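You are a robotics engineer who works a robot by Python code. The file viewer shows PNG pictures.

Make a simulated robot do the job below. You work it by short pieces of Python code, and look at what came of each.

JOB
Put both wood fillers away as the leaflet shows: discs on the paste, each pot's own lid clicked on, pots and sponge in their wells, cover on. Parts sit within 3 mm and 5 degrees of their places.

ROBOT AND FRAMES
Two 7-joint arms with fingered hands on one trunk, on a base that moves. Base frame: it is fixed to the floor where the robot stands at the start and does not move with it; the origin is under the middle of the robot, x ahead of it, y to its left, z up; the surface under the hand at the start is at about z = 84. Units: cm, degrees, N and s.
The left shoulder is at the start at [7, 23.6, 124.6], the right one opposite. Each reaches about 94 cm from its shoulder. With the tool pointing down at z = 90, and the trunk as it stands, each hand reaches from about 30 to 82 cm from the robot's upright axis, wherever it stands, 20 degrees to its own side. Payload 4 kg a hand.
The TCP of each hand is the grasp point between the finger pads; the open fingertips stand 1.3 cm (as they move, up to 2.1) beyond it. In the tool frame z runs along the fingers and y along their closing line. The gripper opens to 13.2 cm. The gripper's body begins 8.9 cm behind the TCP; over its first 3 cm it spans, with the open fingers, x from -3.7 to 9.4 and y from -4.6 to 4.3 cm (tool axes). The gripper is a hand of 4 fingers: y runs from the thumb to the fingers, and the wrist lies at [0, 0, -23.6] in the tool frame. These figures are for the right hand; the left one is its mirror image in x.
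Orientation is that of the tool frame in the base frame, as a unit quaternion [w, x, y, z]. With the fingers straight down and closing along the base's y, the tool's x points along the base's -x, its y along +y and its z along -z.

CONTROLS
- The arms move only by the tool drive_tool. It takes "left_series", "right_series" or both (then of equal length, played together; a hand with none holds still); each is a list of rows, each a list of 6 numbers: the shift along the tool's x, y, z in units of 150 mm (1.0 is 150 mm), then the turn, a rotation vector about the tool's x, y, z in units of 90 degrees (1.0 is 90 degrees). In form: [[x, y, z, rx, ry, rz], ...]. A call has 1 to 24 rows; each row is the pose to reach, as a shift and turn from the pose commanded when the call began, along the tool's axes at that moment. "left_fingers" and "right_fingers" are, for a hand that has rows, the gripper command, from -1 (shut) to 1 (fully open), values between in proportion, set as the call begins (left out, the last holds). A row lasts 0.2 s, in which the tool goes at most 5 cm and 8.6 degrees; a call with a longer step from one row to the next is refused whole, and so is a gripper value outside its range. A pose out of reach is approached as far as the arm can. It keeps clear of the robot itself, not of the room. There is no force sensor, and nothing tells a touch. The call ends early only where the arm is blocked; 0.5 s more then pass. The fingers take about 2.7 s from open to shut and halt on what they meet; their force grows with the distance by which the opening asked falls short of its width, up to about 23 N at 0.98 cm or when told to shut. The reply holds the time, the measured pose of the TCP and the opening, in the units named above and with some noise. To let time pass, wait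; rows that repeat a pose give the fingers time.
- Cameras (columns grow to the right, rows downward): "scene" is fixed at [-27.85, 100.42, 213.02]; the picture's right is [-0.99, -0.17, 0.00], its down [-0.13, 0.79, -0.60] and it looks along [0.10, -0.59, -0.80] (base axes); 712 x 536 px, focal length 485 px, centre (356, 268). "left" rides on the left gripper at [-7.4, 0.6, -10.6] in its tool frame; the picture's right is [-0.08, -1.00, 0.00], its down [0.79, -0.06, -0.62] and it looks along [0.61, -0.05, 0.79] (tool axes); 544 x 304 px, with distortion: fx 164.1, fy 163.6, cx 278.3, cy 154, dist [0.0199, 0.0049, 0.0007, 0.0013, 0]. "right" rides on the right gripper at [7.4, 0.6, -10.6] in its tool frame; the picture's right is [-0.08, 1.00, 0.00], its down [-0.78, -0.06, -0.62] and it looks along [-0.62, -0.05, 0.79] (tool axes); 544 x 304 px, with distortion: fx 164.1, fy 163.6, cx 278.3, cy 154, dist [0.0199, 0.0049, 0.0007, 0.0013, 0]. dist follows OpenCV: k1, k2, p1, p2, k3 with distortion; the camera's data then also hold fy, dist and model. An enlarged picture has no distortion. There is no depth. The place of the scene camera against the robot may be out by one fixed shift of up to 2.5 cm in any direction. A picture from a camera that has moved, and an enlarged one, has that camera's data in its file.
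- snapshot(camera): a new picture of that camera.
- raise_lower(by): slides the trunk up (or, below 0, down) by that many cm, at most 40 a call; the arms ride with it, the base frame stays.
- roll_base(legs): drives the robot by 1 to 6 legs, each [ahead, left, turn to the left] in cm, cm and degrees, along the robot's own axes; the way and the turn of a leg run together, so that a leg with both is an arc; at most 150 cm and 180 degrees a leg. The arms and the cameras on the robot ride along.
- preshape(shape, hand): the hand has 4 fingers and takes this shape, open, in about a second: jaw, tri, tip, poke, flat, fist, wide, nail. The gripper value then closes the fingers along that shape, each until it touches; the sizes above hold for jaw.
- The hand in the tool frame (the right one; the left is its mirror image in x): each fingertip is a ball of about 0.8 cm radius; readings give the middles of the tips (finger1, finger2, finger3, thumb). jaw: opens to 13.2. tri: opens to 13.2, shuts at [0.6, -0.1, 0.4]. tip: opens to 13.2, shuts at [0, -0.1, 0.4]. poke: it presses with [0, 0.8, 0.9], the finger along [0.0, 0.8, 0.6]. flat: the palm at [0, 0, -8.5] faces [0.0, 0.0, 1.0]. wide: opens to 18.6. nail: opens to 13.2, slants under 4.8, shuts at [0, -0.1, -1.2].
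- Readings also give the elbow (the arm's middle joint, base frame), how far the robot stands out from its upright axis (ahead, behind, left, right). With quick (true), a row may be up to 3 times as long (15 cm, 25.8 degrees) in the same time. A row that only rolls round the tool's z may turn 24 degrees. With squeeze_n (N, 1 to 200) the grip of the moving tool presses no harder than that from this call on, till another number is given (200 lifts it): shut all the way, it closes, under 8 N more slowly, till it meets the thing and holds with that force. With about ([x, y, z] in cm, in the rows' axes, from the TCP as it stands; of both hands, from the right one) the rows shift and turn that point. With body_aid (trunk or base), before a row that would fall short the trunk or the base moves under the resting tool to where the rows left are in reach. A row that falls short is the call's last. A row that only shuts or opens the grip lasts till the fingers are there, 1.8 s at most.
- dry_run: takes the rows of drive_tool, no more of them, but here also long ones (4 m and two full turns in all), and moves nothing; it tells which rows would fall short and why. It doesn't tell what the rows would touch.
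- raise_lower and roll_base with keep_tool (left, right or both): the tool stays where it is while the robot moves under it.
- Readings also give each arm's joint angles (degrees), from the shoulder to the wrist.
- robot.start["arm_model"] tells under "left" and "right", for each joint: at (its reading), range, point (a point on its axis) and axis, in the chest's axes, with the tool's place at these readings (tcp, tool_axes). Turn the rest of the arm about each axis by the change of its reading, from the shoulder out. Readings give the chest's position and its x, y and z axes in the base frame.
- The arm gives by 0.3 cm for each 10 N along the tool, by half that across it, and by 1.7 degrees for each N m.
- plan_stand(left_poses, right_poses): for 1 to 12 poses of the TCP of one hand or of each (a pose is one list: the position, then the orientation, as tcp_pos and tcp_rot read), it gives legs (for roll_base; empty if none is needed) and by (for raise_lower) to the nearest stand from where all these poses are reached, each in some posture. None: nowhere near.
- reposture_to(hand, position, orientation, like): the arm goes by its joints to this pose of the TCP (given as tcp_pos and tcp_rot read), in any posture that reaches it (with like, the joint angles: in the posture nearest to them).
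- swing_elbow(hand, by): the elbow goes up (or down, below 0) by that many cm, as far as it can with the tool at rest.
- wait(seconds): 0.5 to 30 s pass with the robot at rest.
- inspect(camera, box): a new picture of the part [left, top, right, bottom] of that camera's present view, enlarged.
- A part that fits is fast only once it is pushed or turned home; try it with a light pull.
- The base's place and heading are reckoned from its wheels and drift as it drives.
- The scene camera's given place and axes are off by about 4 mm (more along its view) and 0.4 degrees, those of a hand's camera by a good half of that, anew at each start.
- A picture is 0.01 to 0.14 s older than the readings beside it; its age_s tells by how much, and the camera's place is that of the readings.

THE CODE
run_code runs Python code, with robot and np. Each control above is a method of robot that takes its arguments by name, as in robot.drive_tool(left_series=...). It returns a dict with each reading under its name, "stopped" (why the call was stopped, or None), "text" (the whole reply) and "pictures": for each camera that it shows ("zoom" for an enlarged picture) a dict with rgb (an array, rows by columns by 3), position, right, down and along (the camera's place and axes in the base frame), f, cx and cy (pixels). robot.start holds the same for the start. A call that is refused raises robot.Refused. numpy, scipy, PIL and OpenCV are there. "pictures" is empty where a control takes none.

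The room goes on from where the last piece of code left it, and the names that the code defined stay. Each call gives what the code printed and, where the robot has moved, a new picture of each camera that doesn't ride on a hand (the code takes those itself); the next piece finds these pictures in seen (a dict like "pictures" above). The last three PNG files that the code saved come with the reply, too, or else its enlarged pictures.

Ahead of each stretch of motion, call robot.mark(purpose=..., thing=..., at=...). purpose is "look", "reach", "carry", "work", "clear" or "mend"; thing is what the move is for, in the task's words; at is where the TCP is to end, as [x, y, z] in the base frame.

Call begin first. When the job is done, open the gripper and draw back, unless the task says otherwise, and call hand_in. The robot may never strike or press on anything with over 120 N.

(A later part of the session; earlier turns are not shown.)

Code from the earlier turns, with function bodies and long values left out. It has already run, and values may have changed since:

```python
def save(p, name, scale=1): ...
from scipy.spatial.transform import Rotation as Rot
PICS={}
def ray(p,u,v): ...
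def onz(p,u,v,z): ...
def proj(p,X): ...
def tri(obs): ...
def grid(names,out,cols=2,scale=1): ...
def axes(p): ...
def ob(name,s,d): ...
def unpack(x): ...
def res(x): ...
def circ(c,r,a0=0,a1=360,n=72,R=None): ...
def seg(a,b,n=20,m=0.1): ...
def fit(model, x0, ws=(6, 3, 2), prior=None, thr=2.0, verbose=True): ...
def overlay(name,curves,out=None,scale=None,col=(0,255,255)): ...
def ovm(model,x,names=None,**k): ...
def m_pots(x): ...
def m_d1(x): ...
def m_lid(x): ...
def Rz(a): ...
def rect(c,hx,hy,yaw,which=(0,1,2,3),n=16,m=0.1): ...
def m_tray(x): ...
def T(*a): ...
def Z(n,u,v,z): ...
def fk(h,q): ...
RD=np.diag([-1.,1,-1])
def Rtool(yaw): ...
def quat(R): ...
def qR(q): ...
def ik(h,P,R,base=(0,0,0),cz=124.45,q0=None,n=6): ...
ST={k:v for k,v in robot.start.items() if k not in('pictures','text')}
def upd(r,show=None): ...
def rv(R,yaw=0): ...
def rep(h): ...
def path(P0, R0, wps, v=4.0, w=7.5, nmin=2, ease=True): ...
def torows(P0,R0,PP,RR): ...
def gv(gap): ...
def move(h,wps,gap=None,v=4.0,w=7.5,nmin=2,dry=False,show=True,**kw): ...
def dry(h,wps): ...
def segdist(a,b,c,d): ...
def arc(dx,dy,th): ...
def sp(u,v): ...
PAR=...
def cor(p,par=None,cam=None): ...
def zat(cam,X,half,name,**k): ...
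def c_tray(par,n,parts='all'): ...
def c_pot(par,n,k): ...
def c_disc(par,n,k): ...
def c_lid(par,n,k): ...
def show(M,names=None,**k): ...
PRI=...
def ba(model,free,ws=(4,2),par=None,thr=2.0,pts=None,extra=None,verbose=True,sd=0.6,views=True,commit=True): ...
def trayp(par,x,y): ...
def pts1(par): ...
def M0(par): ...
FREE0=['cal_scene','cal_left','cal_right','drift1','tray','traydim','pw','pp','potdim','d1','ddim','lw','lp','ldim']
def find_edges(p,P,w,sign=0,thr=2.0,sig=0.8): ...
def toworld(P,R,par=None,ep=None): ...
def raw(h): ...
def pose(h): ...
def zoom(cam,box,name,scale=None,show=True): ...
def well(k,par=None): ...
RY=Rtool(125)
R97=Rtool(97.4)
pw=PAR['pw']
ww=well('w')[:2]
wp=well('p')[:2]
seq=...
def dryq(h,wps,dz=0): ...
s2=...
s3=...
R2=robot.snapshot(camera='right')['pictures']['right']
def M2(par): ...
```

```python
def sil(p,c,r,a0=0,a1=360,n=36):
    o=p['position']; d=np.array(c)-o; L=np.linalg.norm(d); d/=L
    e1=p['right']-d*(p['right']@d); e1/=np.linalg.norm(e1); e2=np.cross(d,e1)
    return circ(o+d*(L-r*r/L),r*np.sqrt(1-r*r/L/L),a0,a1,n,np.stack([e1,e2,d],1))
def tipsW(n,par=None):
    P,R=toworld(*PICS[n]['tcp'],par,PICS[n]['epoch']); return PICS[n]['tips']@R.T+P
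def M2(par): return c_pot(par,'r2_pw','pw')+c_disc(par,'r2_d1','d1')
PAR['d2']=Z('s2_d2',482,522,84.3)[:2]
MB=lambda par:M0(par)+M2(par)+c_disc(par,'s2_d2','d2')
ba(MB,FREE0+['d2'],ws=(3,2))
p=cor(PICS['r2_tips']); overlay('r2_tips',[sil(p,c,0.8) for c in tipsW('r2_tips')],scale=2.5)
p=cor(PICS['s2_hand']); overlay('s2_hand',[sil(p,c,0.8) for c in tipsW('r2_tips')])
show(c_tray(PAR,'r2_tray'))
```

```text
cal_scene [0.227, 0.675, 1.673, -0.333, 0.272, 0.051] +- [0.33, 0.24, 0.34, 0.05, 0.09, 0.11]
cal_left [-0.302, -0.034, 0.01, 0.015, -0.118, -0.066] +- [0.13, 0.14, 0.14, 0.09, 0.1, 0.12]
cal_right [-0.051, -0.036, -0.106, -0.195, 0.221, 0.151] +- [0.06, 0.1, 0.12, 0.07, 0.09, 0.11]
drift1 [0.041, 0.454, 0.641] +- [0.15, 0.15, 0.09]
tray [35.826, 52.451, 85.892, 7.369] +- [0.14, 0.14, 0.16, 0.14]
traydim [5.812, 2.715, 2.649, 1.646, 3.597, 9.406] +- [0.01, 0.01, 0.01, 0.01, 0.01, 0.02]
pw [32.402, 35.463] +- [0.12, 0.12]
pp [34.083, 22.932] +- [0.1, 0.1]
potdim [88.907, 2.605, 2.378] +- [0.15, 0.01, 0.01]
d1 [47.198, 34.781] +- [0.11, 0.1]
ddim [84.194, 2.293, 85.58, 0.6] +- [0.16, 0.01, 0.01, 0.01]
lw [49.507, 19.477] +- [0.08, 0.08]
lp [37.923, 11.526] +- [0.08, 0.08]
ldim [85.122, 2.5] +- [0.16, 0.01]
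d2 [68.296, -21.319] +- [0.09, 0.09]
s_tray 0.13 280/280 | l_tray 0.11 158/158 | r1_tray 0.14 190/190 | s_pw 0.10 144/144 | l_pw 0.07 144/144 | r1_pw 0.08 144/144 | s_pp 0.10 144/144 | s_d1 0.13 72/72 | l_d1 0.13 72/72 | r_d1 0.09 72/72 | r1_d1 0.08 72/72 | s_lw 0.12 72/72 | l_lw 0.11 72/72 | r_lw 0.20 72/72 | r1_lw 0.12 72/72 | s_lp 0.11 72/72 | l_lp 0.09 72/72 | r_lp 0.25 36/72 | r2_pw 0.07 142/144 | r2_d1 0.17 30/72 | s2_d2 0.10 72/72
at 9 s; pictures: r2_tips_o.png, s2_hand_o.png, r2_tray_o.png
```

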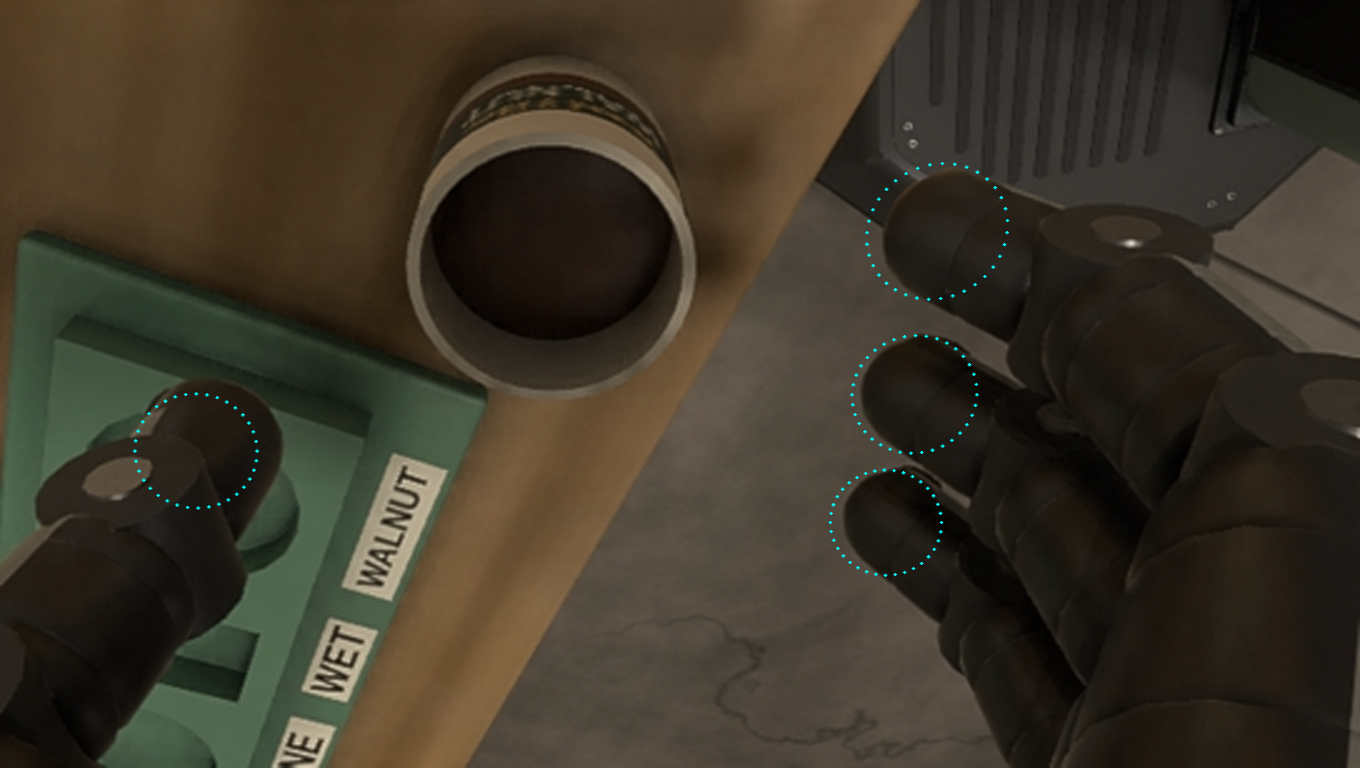

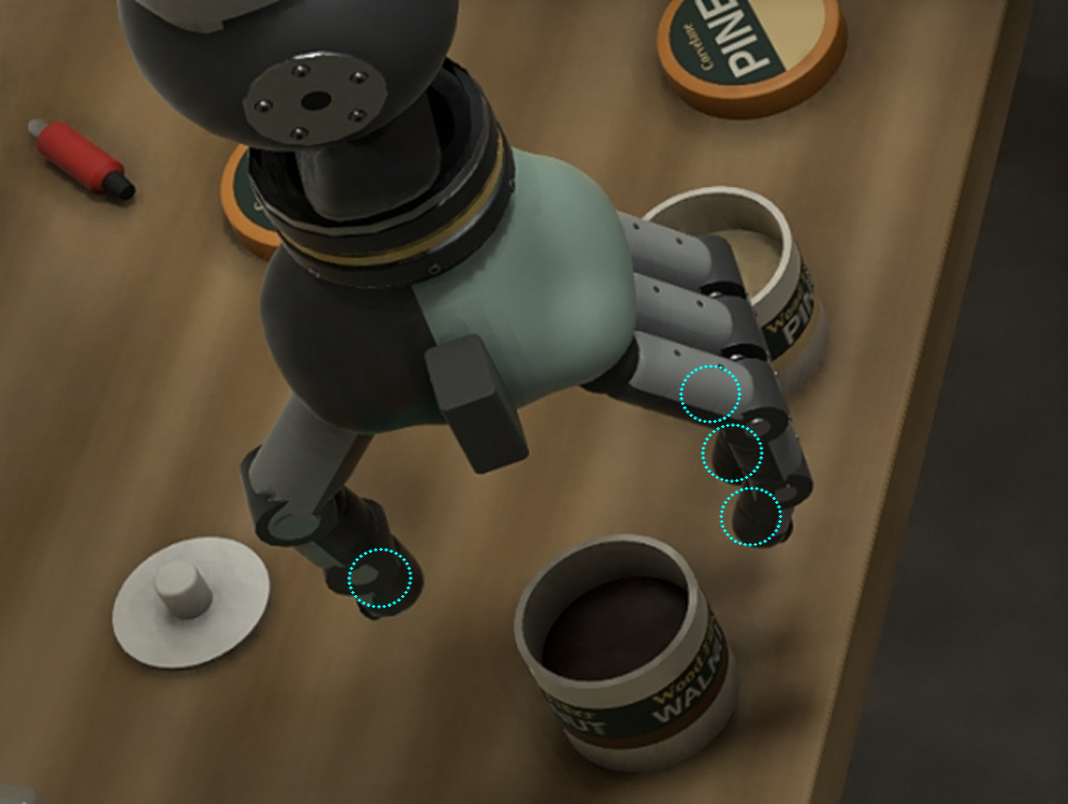

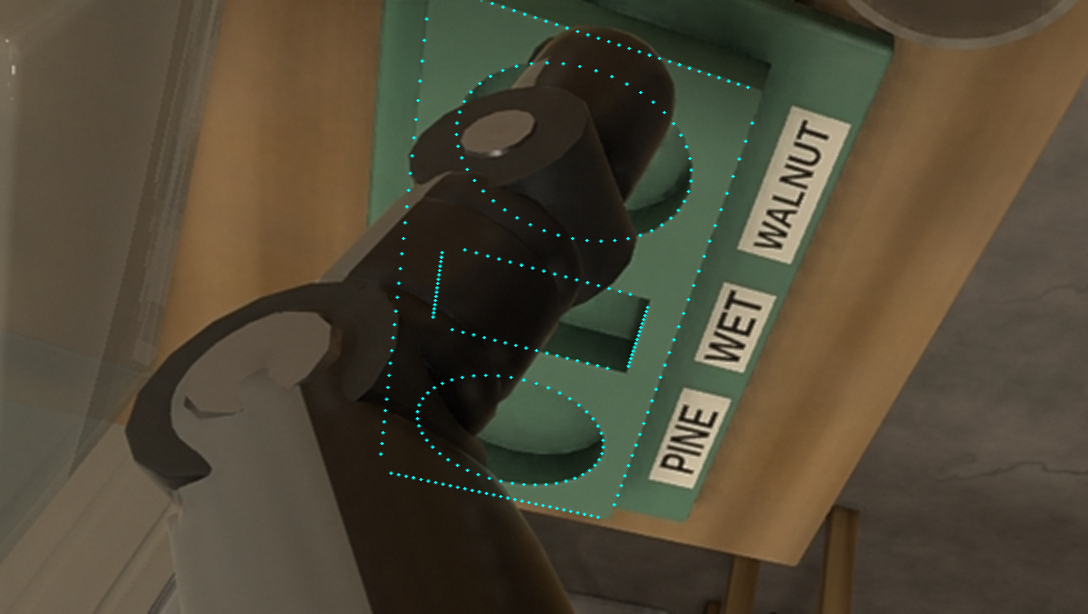

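```python
def grip(h,gap,n=1,**kw):
    r=robot.drive_tool(**{h+'_series':[[0,0,0,0,0,0]]*n,h+'_fingers':gv(gap)},**kw); upd(r,h); return r
pw=PAR['pw']
move('right',[((*pw,87.85),RY)],v=2.5)
grip('right',0,squeeze_n=10)
zoom('right',[170,40,390,220],'r3_g'); zoom('scene',[150,280,220,340],'s3_g')
```

```text
t 10.3 right [32.4  35.6  87.78] yaw 124.85 tilt [-0.21 -0.15] gap 8.04 q [88.8, 30.0, -124.4, 107.7, -56.6, -11.2, -7.2] el [44.0, 14.55, 135.03] chest [-10.12, 17.78, 137.58]
   tips [[2.35, 4.86, 0.5], [0.04, 4.92, 0.43], [-2.27, 4.85, 0.45], [0.02, -5.05, 0.28]] jaw
t 14.2 right [32.42 35.57 87.8 ] yaw 124.85 tilt [-0.15 -0.05] gap 0.0 q [88.8, 30.1, -124.4, 107.7, -56.6, -11.2, -7.1] el [43.55, 14.56, 134.99] chest [-10.1, 17.75, 137.57]
   tips [[2.27, 0.41, 0.47], [-0.03, 0.66, 0.6], [-2.31, 0.37, 0.56], [0.01, -1.04, 0.41]] jaw
at 14 s; pictures: scene, r3_g.png, s3_g.png
```

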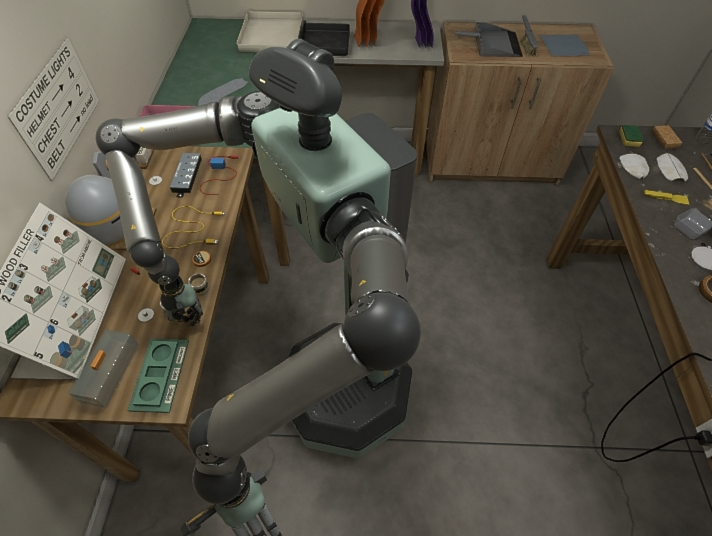

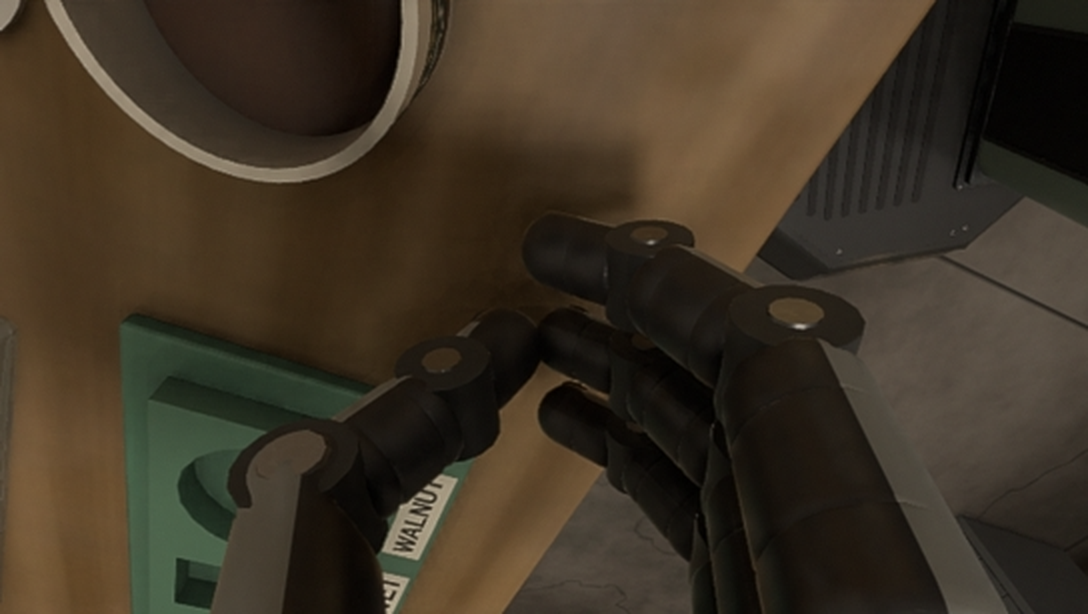

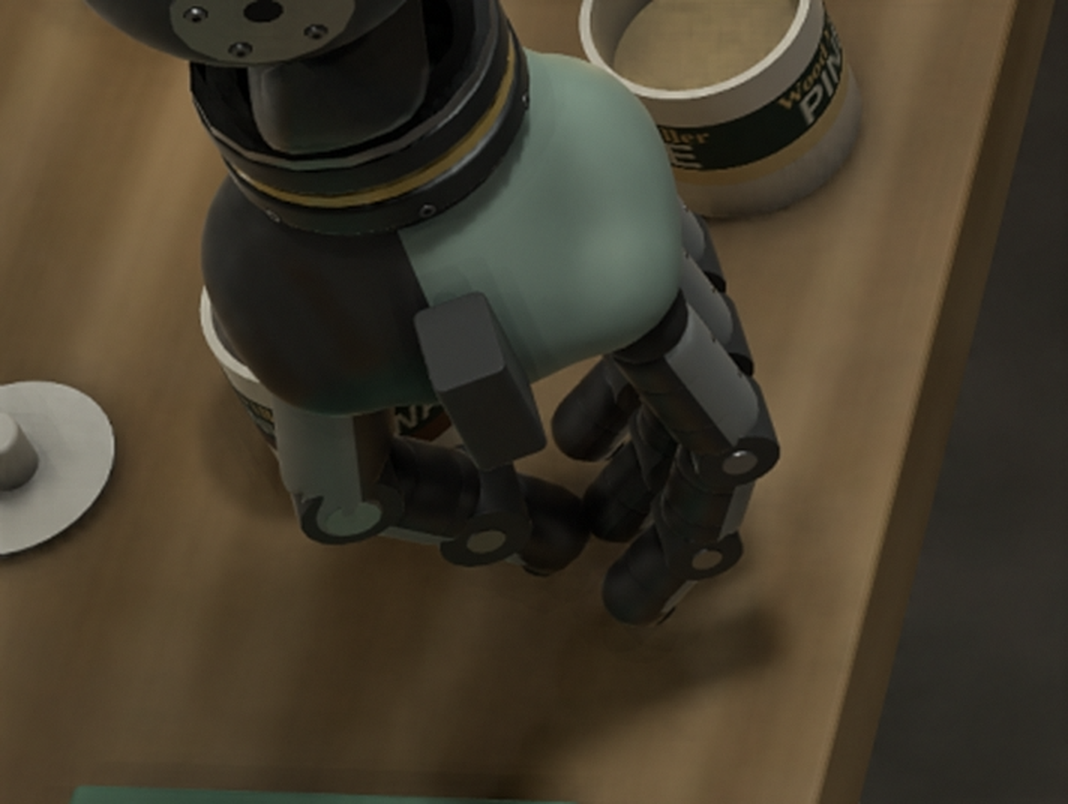

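```python
R3=robot.snapshot(camera='right')['pictures']['right']; save(R3,'r.png',2)
zoom('right',[150,0,300,95],'r3_pw',show=False)
PAR['pw1']=Z('r3_g',235,-20,88.9)[:2]
print(PAR['pw1'])
show(c_pot(PAR,'r3_pw','pw1'))
def intool(n,u,v,x,s=None):
    p=cor(PICS[n]); s=s or (1.5 if p['cam']=='scene' else 2); o,d=ray(p,u/s,v/s); P,R=pose('right'); o=R.T@(o-P); d=R.T@d
    return o+d*(x-o[0])/d[0]
print('f1 dip',intool('r3_g',648,236,3.15),'pip',intool('r3_g',796,313,3.3),'thumb ip',intool('r3_g',441,358,1.0),'mcp',intool('r3_g',287,458,1.15))
print('f3 dip',intool('s3_g',707,558,-3.15),'pip',intool('s3_g',738,462,-3.3),'thumb ip',intool('s3_g',486,541,-1.0),'mcp',intool('s3_g',349,517,-1.15))
p=cor(PICS['r3_g']); overlay('r3_g',[sil(p,c,r) for c,r in zip(tipsW('r3_g'),(.8,.8,.8,1.))])
```

```text
[39.46 31.56]
f1 dip [ 3.15  2.35 -1.14] pip [ 3.3   3.8  -4.27] thumb ip [ 1.   -1.75 -1.4 ] mcp [ 1.15 -3.89 -4.19]
f3 dip [-3.15  2.4  -1.02] pip [-3.3   3.86 -4.22] thumb ip [-1.   -1.77 -1.46] mcp [-1.15 -3.92 -4.26]
at 14 s; pictures: r.png, r3_pw_o.png, r3_g_o.png
```

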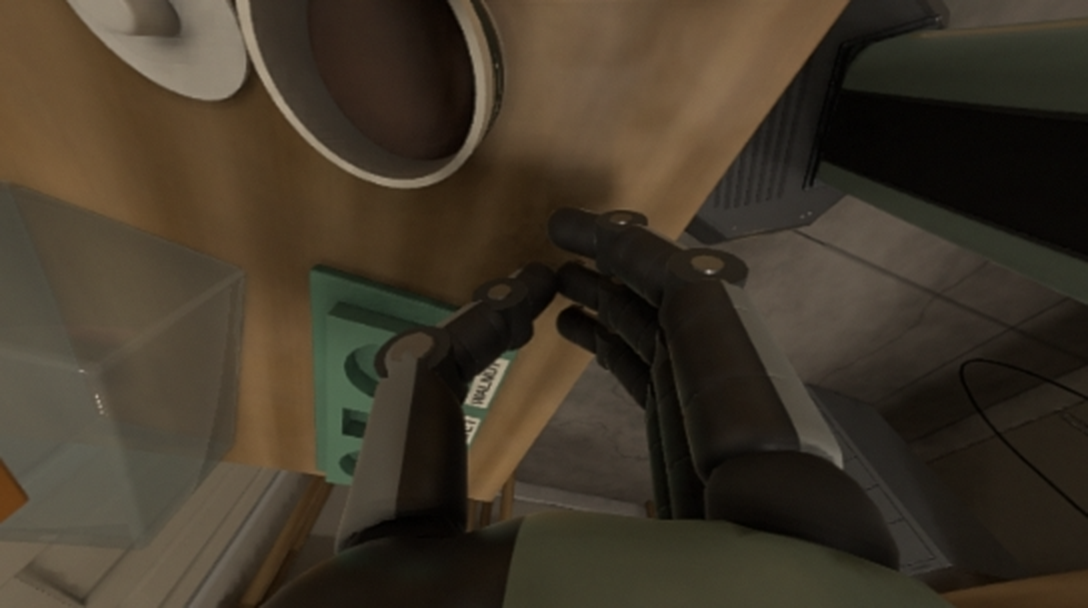

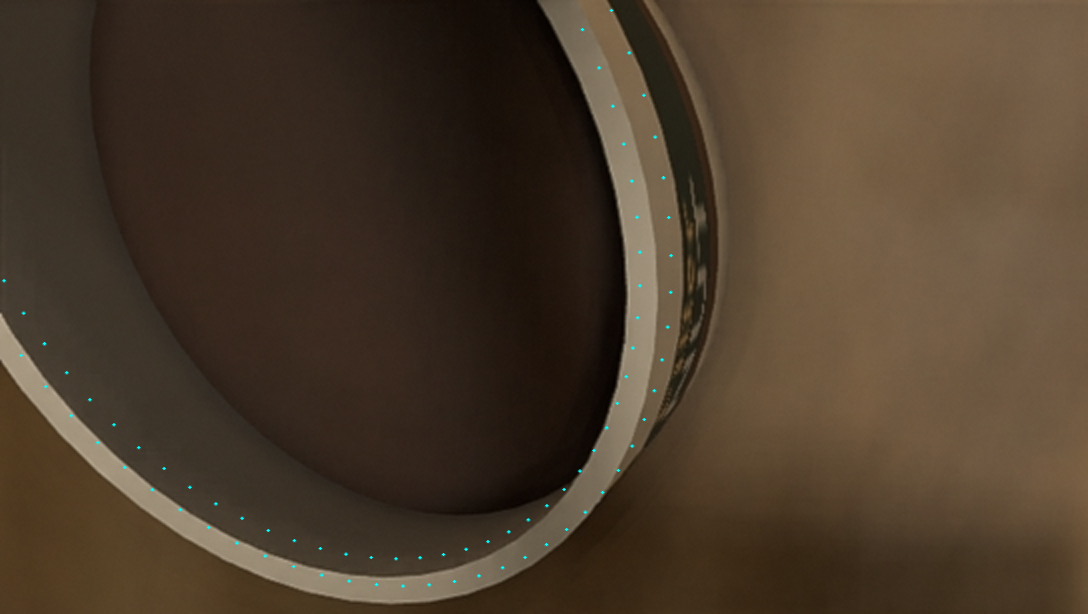

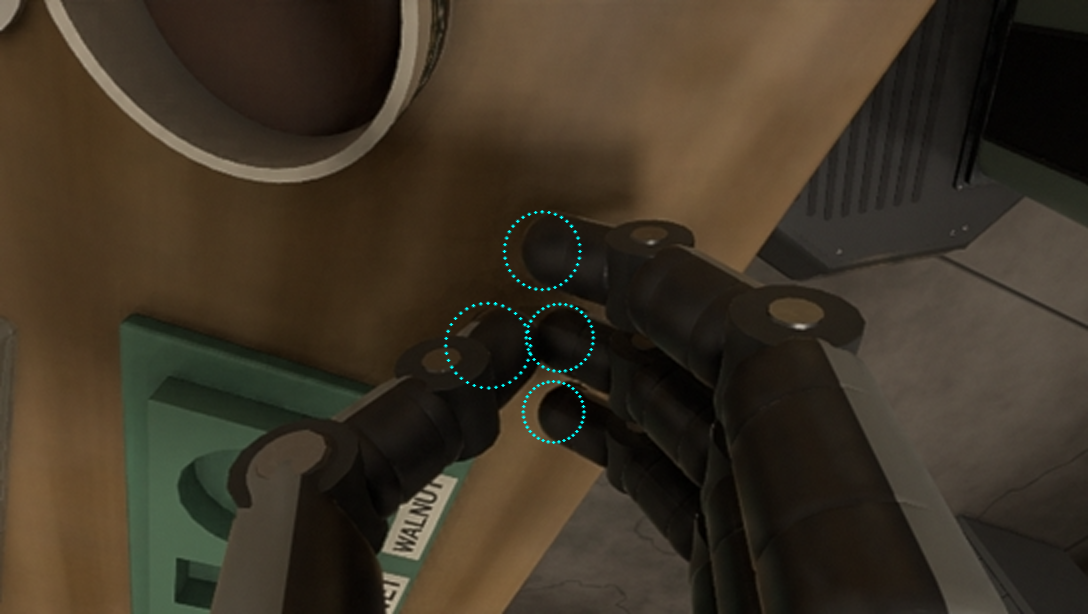

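```python
PAR['pw1']=np.array([39.45,31.75])
show(c_pot(PAR,'r3_pw','pw1'))
ba(lambda par:c_pot(par,'r3_pw','pw1'),['pw1'],ws=(6,4,2),views=False)
show(c_pot(PAR,'r3_pw','pw1'))
print(PICS['r3_pw']['reading'])
for n in('r_a','r1_pw','r2_pw','r2_tips','r3_g','r3_pw'):
    p=PICS[n]; P,R=p['tcp'] if p.get('tcp') is not None else (np.array(robot.start['right_tcp_pos']),qR(robot.start['right_tcp_rot']))
    print(n,R.T@(p['position']-P), np.round(R.T@axes(p),4).ravel().tolist())
print(tool:=Rtool(124.85).T@np.array([*(PAR['pw1']-PAR['pw']),0]))
```

```text
pw1 [39.494, 31.757] +- [0.0, 0.0]
r3_pw 0.20 78/144
{'stopped': None, '3.30 times; it has an f, cx and cy of its own': ''}
r_a [  7.57   0.51 -10.68] [-0.0794, -0.7857, -0.6135, 0.9968, -0.0619, -0.0497, 0.001, -0.6155, 0.7881]
r1_pw [  7.47   0.54 -10.65] [-0.0804, -0.7843, -0.6151, 0.9968, -0.0635, -0.0493, -0.0004, -0.6171, 0.7869]
r2_pw [  7.27   0.63 -10.43] [-0.0771, -0.7838, -0.6162, 0.997, -0.0615, -0.0465, -0.0014, -0.6179, 0.7862]
r2_tips [  7.27   0.63 -10.43] [-0.0771, -0.7838, -0.6162, 0.997, -0.0615, -0.0465, -0.0014, -0.6179, 0.7862]
r3_g [  7.29   0.71 -10.64] [-0.0777, -0.7844, -0.6153, 0.997, -0.0623, -0.0465, -0.0019, -0.6171, 0.7869]
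r3_pw [  7.29   0.71 -10.64] [-0.0777, -0.7844, -0.6153, 0.997, -0.0623, -0.0465, -0.0019, -0.6171, 0.7869]
[ 7.09 -3.7   0.  ]
at 14 s; pictures: r3_pw_o.png
```

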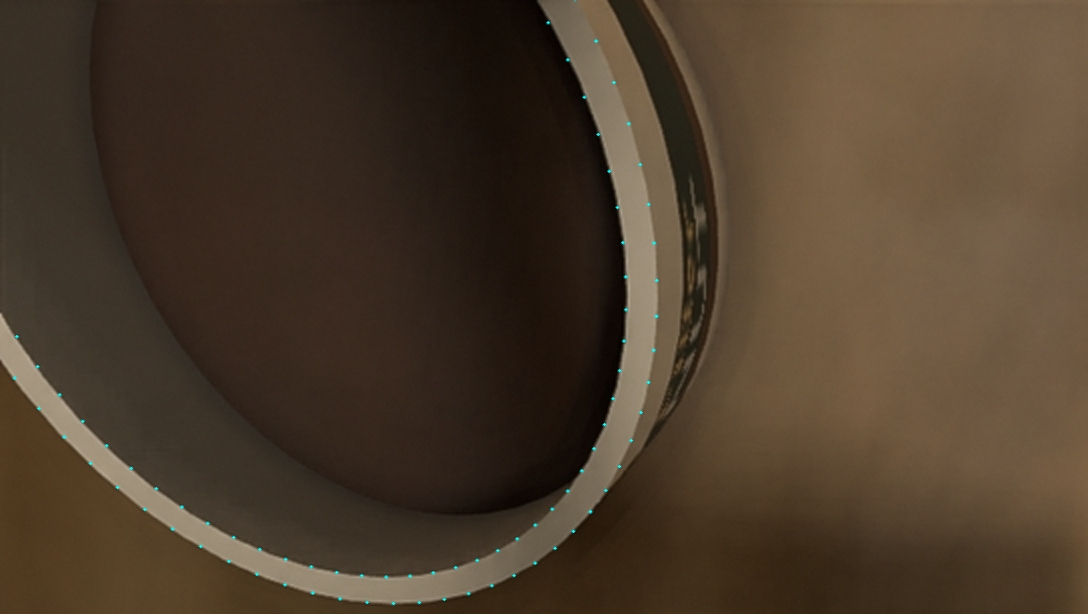

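```python
MOUNT=np.array([7.4,0.58,-10.6]); al=np.array([-0.6152,-0.0482,0.7869]); al/=np.linalg.norm(al)
ri=np.array([al[1],-al[0],0]); ri/=np.linalg.norm(ri); AMOUNT=np.stack([ri,np.cross(al,ri),al],1); print(AMOUNT.T)
def campose(p):
    R=axes(p)@AMOUNT.T; return np.array(p['position'])-R@MOUNT,R
for n in PICS:
    if PICS[n]['cam']=='right': PICS[n]['tcp']=campose(PICS[n])
LOG=[]; CUR={}
def sync():
    p=robot.snapshot(camera='right')['pictures']['right']; CUR['p']=p; CUR['raw']=campose(p)
    P,R=CUR['raw']; Pr=np.array(ST['right_tcp_pos']); LOG.append((ST['t'],R.T@(Pr-P),np.degrees(Rot.from_matrix(R.T@qR(ST['right_tcp_rot'])).as_rotvec())))
def raw(h): return CUR['raw'] if h=='right' else (np.array(ST[h+'_tcp_pos'],float), qR(ST[h+'_tcp_rot']))
def upd(r,show=None):
    for k,v in r.items():
        if k not in('pictures','text'): ST[k]=v
    if r.get('stopped'): print('STOPPED:',r['stopped'])
    sync()
    if show: rep(show)
    return r
sync(); rep('right')
for n in('r2_pw','r3_g'): print(n,toworld(*PICS[n]['tcp'])[0])
c=PAR['pw1']
robot.mark(purpose='mend',thing='walnut pot',at=[float(c[0]),float(c[1]),87.85])
move('right',[((33.0,35.3,91.3),Rtool(120)),((37.5,32.8,92),Rtool(103)),((*c,91),R97)],gap=7.4,v=2.2,w=5)
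zat('right',[*c,88],70,'r4_pw',show=False); show(c_pot(PAR,'r4_pw','pw1'))
```

```text
[[-0.08  1.    0.  ]
 [-0.78 -0.06 -0.62]
 [-0.62 -0.05  0.79]]
t 14.2 right [32.23 35.58 87.84] yaw 124.87 tilt [-0.21  0.04] gap 0.0 q [88.8, 30.1, -124.4, 107.7, -56.6, -11.2, -7.1] el [43.55, 14.56, 134.99] chest [-10.1, 17.75, 137.57]
   tips [[2.27, 0.41, 0.47], [-0.03, 0.66, 0.6], [-2.31, 0.37, 0.56], [0.01, -1.04, 0.41]] jaw
r2_pw [32.27 35.37 94.03]
r3_g [32.23 35.58 87.84]
t 16.2 right [39.54 31.84 90.97] yaw 97.60 tilt [0.22 0.15] gap 7.33 q [92.7, 42.5, -122.6, 107.9, -59.5, -7.2, 8.3] el [45.49, 7.47, 137.24] chest [-10.08, 17.76, 137.33]
   tips [[2.31, 4.41, 0.49], [-0.02, 4.41, 0.53], [-2.29, 4.48, 0.54], [-0.02, -4.52, 0.35]] jaw
at 16 s; pictures: scene, r4_pw_o.png
```

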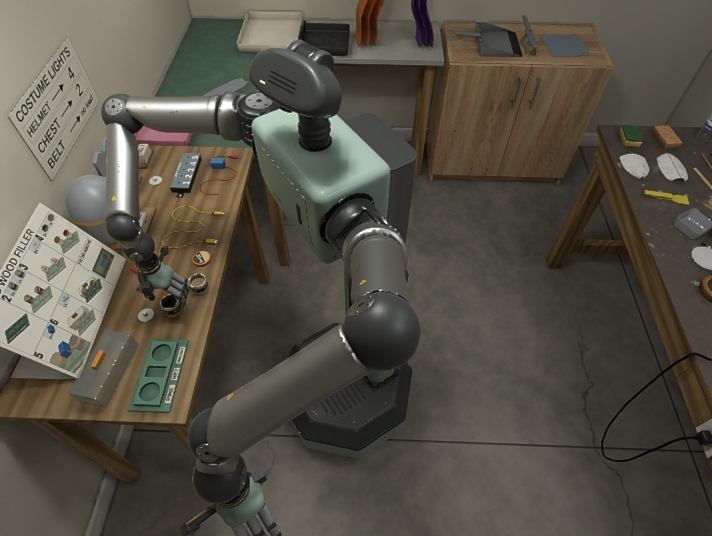

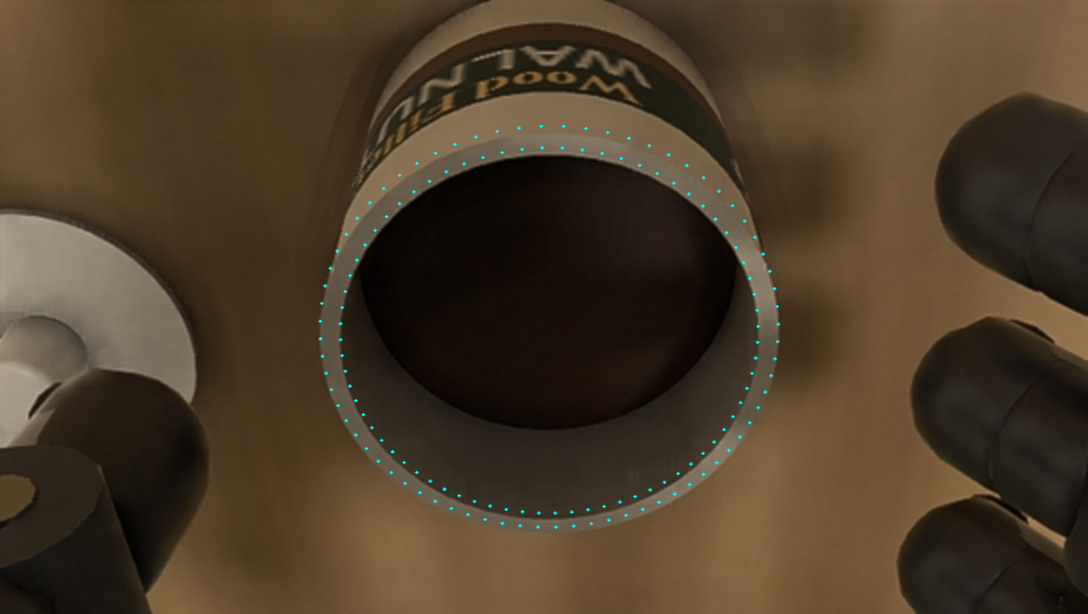

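```python
print(LOG)
pr=ba(lambda par:c_pot(par,'r4_pw','pw1'),['pw1'],ws=(6,4,2),views=False)
c=PAR['pw1']
move('right',[((*c,87.6),R97)],v=1.5)
zoom('right',[180,70,390,190],'r5_g',show=False)
grip('right',4.9,squeeze_n=4)
zoom('right',[180,70,390,190],'r6_g',show=False); print(LOG[-2:])
for n in('r5_g','r6_g'):
    p=cor(PICS[n]); overlay(n,[m[1] for m in c_pot(PAR,n,'pw1')]+[sil(p,cc,r) for cc,r in zip(tipsW(n),(.8,.8,.8,1.))])
```

```text
[(14.2, array([ 0.11, -0.15,  0.04]), array([0.11, 0.01, 0.02])), (16.2, array([ 0.  , -0.15, -0.11]), array([-0.02, -0.1 , -0.02]))]
pw1 [39.487, 31.839] +- [0.01, 0.01]
r4_pw 0.41 142/144
t 17.3 right [39.69 31.72 87.4 ] yaw 97.63 tilt [0.25 0.09] gap 7.33 q [88.4, 41.1, -123.3, 104.0, -56.3, -9.1, 5.9] el [45.14, 8.13, 134.65] chest [-10.08, 17.76, 137.33]
   tips [[2.31, 4.49, 0.47], [-0.02, 4.48, 0.47], [-2.29, 4.48, 0.54], [-0.02, -4.52, 0.35]] jaw
t 18.8 right [39.69 31.73 87.43] yaw 97.62 tilt [0.28 0.1 ] gap 4.85 q [88.4, 41.1, -123.3, 104.1, -56.3, -9.1, 5.9] el [45.19, 8.07, 134.77] chest [-10.08, 17.76, 137.33]
   tips [[2.34, 3.31, 0.53], [-0.03, 3.32, 0.46], [-2.26, 3.28, 0.52], [0.06, -3.32, 0.42]] jaw
[(17.3, array([ 0.06,  0.02, -0.24]), array([-0.1 ,  0.09, -0.07])), (18.8, array([ 0.07,  0.01, -0.23]), array([-0.08, -0.04, -0.07]))]
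at 19 s; pictures: scene, r5_g_o.png, r6_g_o.png
```

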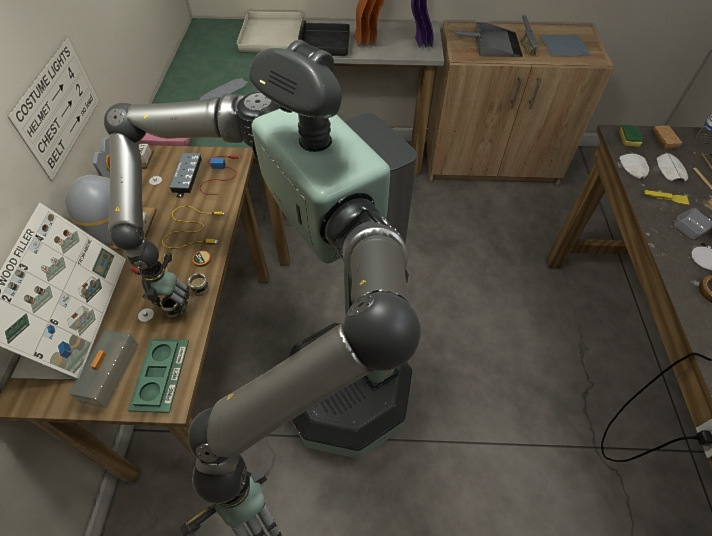

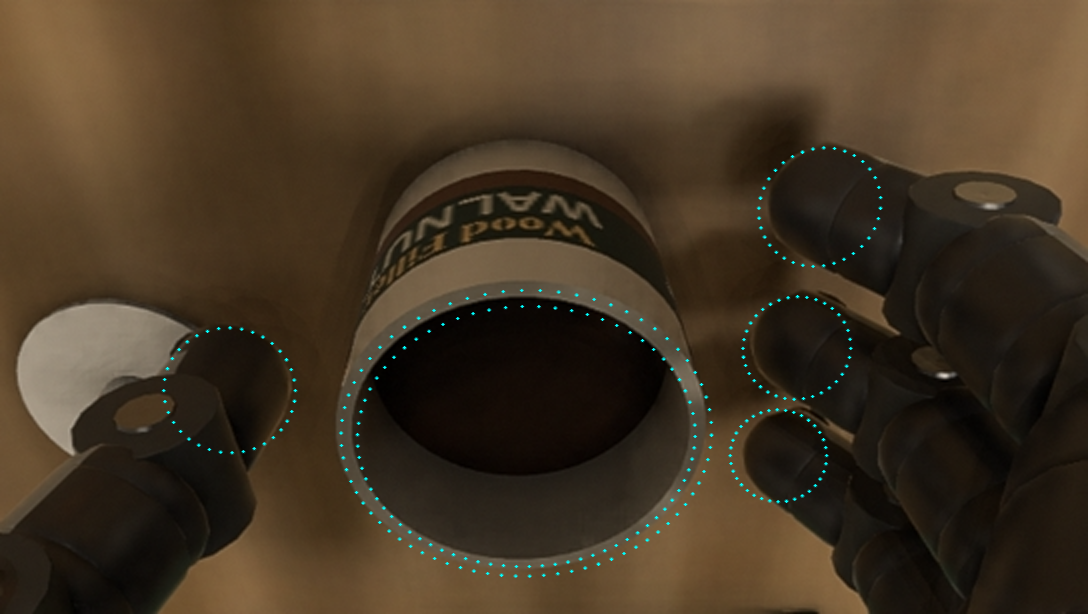

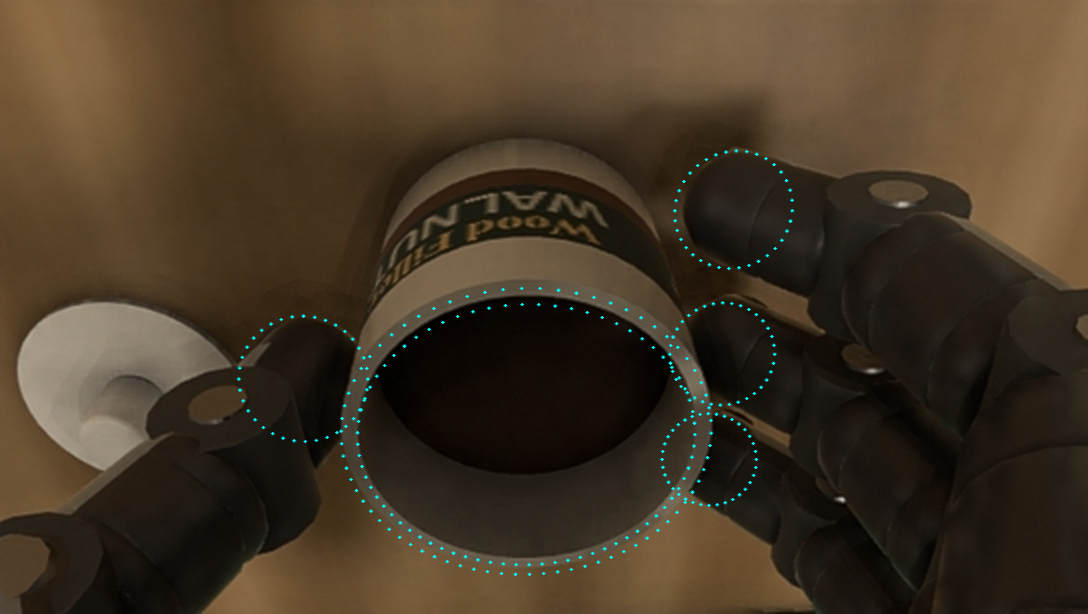

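```python
# pose of a held thing in the tool frame: x,y,z of its reference point, tilt about x,y (deg); thing's own z points up
def held(par,n,k):
    p=PICS[n]; q=cor(p,par); A=np.stack([q['right'],q['down'],q['along']],1)
    c=par['cal_right']; Ac=AMOUNT@Rot.from_rotvec(np.radians(c[3:])).as_matrix(); R=A@Ac.T; P=q['position']-R@(MOUNT+AMOUNT@c[:3])
    if k is None: return P,R
    h=par[k]; return P+R@h[:3], R@Rot.from_rotvec(np.radians([h[3],h[4],h[5] if len(h)>5 else 0])).as_matrix()@RD
def c_hpot(par,n,k,lab=False):
    c,R=held(par,n,k); return [(n,circ(c,par['potdim'][i],R=R),0) for i in(1,2)]
PAR['h']=np.array([0.,0.15,-1.35,0,0])
for n in('r5_g','r6_g'):
    ba(lambda par:c_hpot(par,n,'h'),['h'],ws=(7,4,2),views=False)
robot.mark(purpose='carry',thing='walnut pot',at=[float(ww[0]),float(ww[1]),88.3])
P,R=pose('right')
move('right',[(P+[0,0,2.5],R)],v=0.8)
zoom('right',[180,70,390,190],'r7_g',show=False)
ba(lambda par:c_hpot(par,'r7_g','h'),['h'],ws=(7,4,2),views=False); show(c_hpot(PAR,'r7_g','h'))
zat('scene',[*c,88],30,'s7')
```

```text
h [-0.063, 0.122, -1.424, 0.098, 0.245] +- [0.02, 0.01, 0.02, 0.33, 0.33]
r5_g 0.05 140/144
h [-0.052, 0.203, -1.416, 0.095, 0.381] +- [0.02, 0.01, 0.02, 0.33, 0.33]
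r6_g 0.07 142/144
t 20.3 right [39.59 31.57 90.01] yaw 97.69 tilt [0.26 0.15] gap 4.79 q [90.5, 42.3, -122.6, 106.5, -58.4, -8.4, 7.1] el [45.25, 7.18, 136.94] chest [-10.33, 17.77, 137.94]
   tips [[2.31, 3.14, 0.54], [-0.04, 3.29, 0.64], [-2.26, 3.28, 0.52], [0.02, -3.45, 0.49]] jaw
h [-0.085, 0.234, -1.342, -1.122, -3.369] +- [0.03, 0.01, 0.05, 0.88, 0.63]
r7_g 0.33 75/144
at 20 s; pictures: scene, r7_g_o.png, s7.png
```

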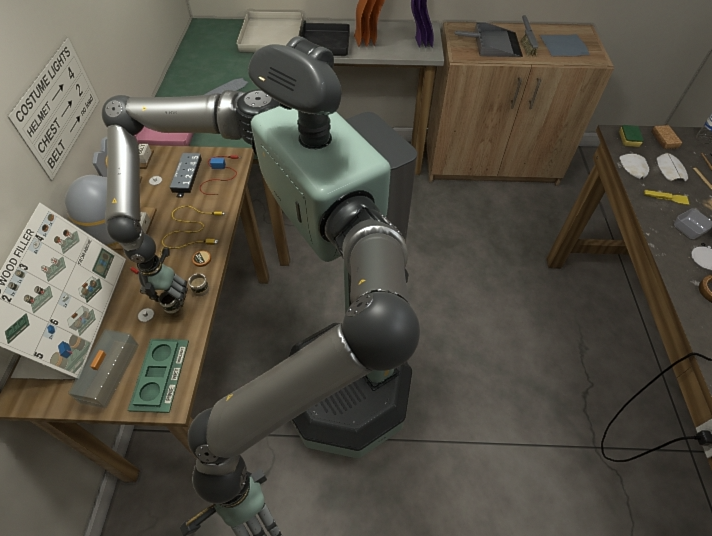

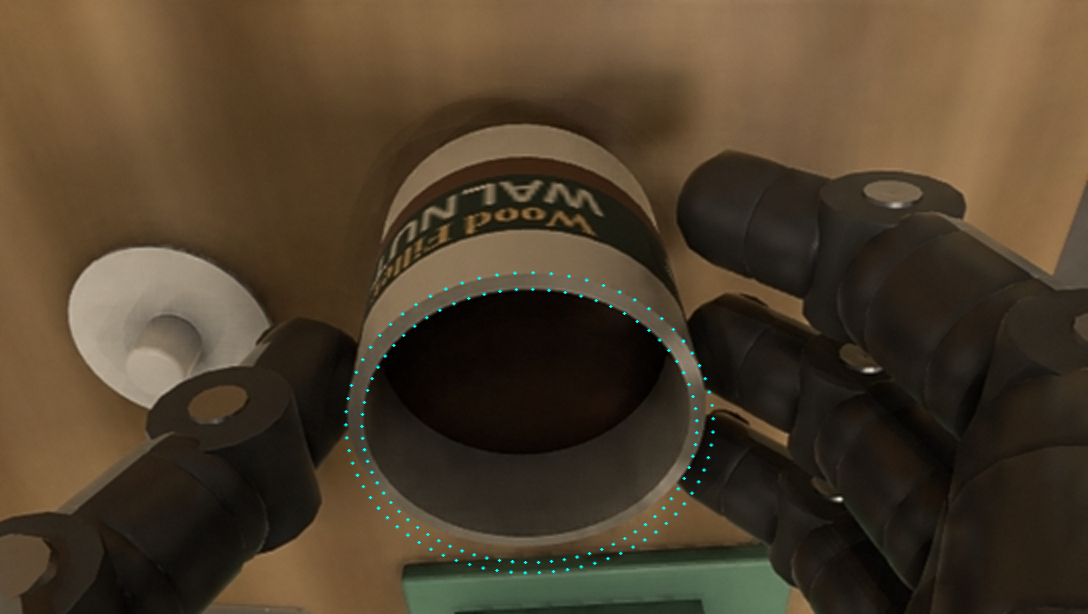

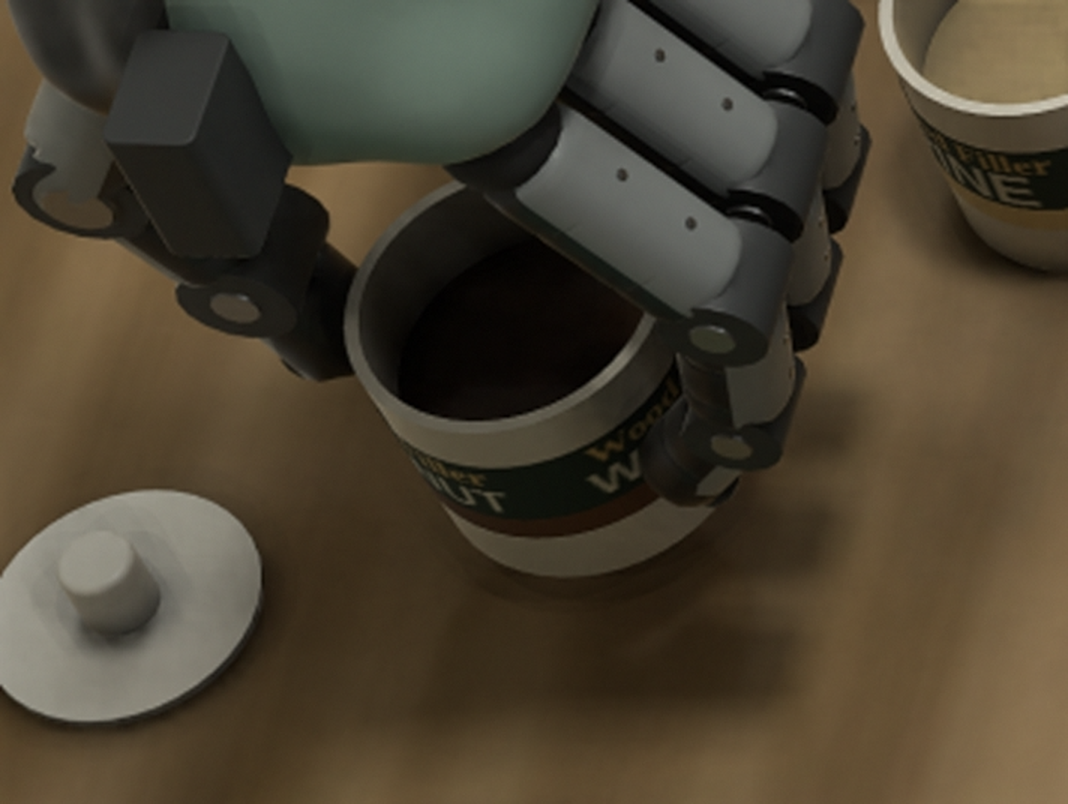

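```python
PAR['potb']=np.array([4.95,2.58,1.05,3.35])  # height, base radius, label top, band bottom (below rim)
def c_hpot(par,n,k,full=True,a=45):
    c,R=held(par,n,k); M=[(n,circ(c,par['potdim'][i],R=R),0) for i in(1,2)]
    if full:
        H,rb,l1,l2=par['potb']; up=R[:,2]
        M+=[(n,circ(c-up*H,rb,180-a,180+a,30,R=R),0),(n,circ(c-up*l1,par['potdim'][1],180-a,180+a,30,R=R),0),(n,circ(c-up*l2,par['potdim'][1],180-a,180+a,30,R=R),0)]
    return M
PAR['h6']=np.array([-0.052,0.203,-1.416,0.095,0.381]); PAR['h5']=np.array([-0.063,0.122,-1.424,0.098,0.245])
PRI['potb']=(PAR['potb'].copy(),[1,0.005,1,1])
ba(lambda par:c_hpot(par,'r6_g','h6')+c_hpot(par,'r5_g','h5'),['h6','h5','potb'],ws=(6,4,2),views=False)
show(c_hpot(PAR,'r6_g','h6'))
PAR['h']=np.array([0.,0.22,-1.05,0,4.])
ba(lambda par:c_hpot(par,'r7_g','h'),['h'],ws=(6,4,3,2),views=False); show(c_hpot(PAR,'r7_g','h'))
```

```text
h6 [-0.05, 0.204, -1.419, 0.095, 0.419] +- [0.01, 0.01, 0.02, 0.22, 0.23]
h5 [-0.056, 0.122, -1.433, 0.092, 0.37] +- [0.01, 0.01, 0.02, 0.22, 0.23]
potb [4.911, 2.58, 1.176, 3.542] +- [0.07, 0.0, 0.02, 0.04]
r6_g 0.07 232/234 | r5_g 0.06 230/234
h [-0.139, 0.211, -0.986, 0.213, 3.14] +- [0.01, 0.01, 0.01, 0.22, 0.12]
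r7_g 0.12 230/234
at 20 s; pictures: r6_g_o.png, r7_g_o.png
```

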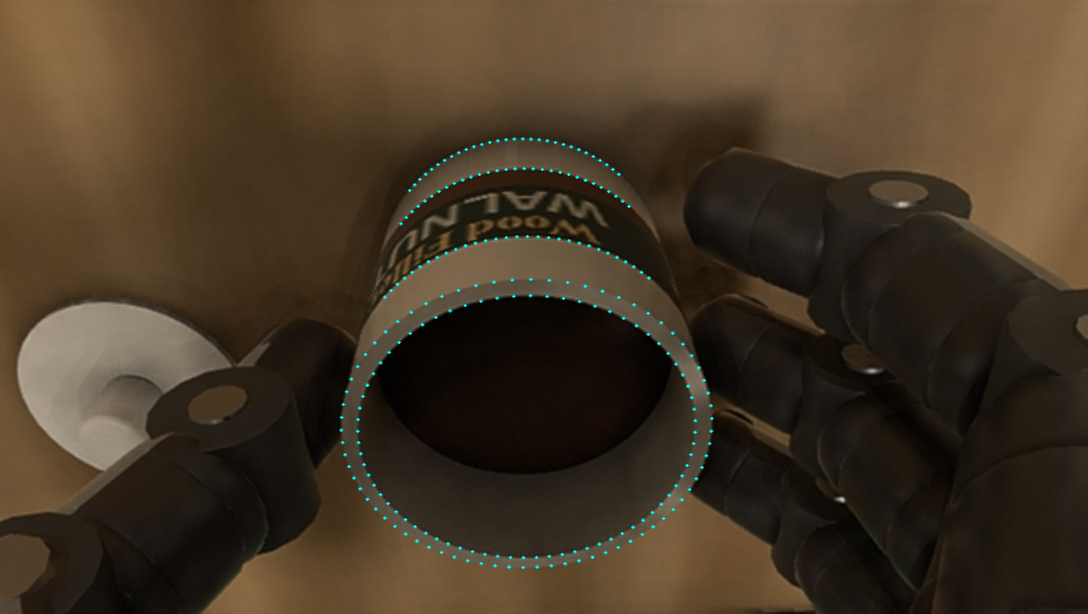

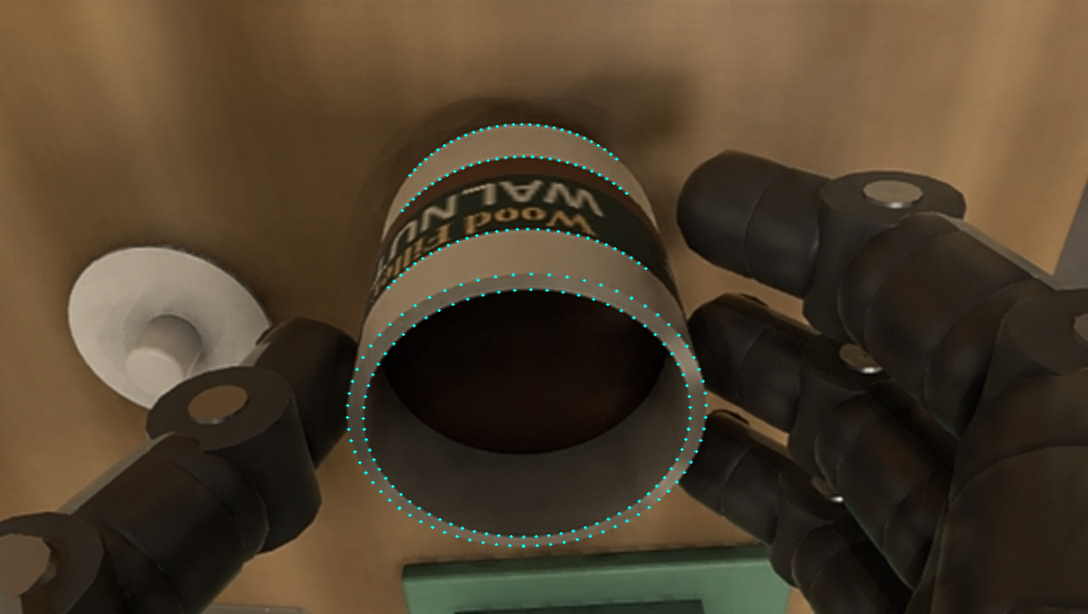

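```python
upd(robot.wait(seconds=0.7),'right')
zoom('right',[180,70,390,190],'r8_g',show=False)
ba(lambda par:c_hpot(par,'r8_g','h'),['h'],ws=(6,4,3,2),views=False); show(c_hpot(PAR,'r8_g','h'))
```

```text
t 21.0 right [39.57 31.57 90.  ] yaw 97.71 tilt [0.23 0.14] gap 4.79 q [90.5, 42.3, -122.6, 106.5, -58.4, -8.4, 7.1] el [45.34, 7.4, 136.34] chest [-10.33, 17.78, 137.94]
   tips [[2.31, 3.14, 0.54], [-0.04, 3.29, 0.64], [-2.26, 3.28, 0.52], [0.02, -3.45, 0.49]] jaw
h [-0.162, 0.211, -0.981, 0.208, 4.078] +- [0.01, 0.01, 0.01, 0.22, 0.12]
r8_g 0.13 230/234
at 21 s; pictures: scene, r8_g_o.png
```

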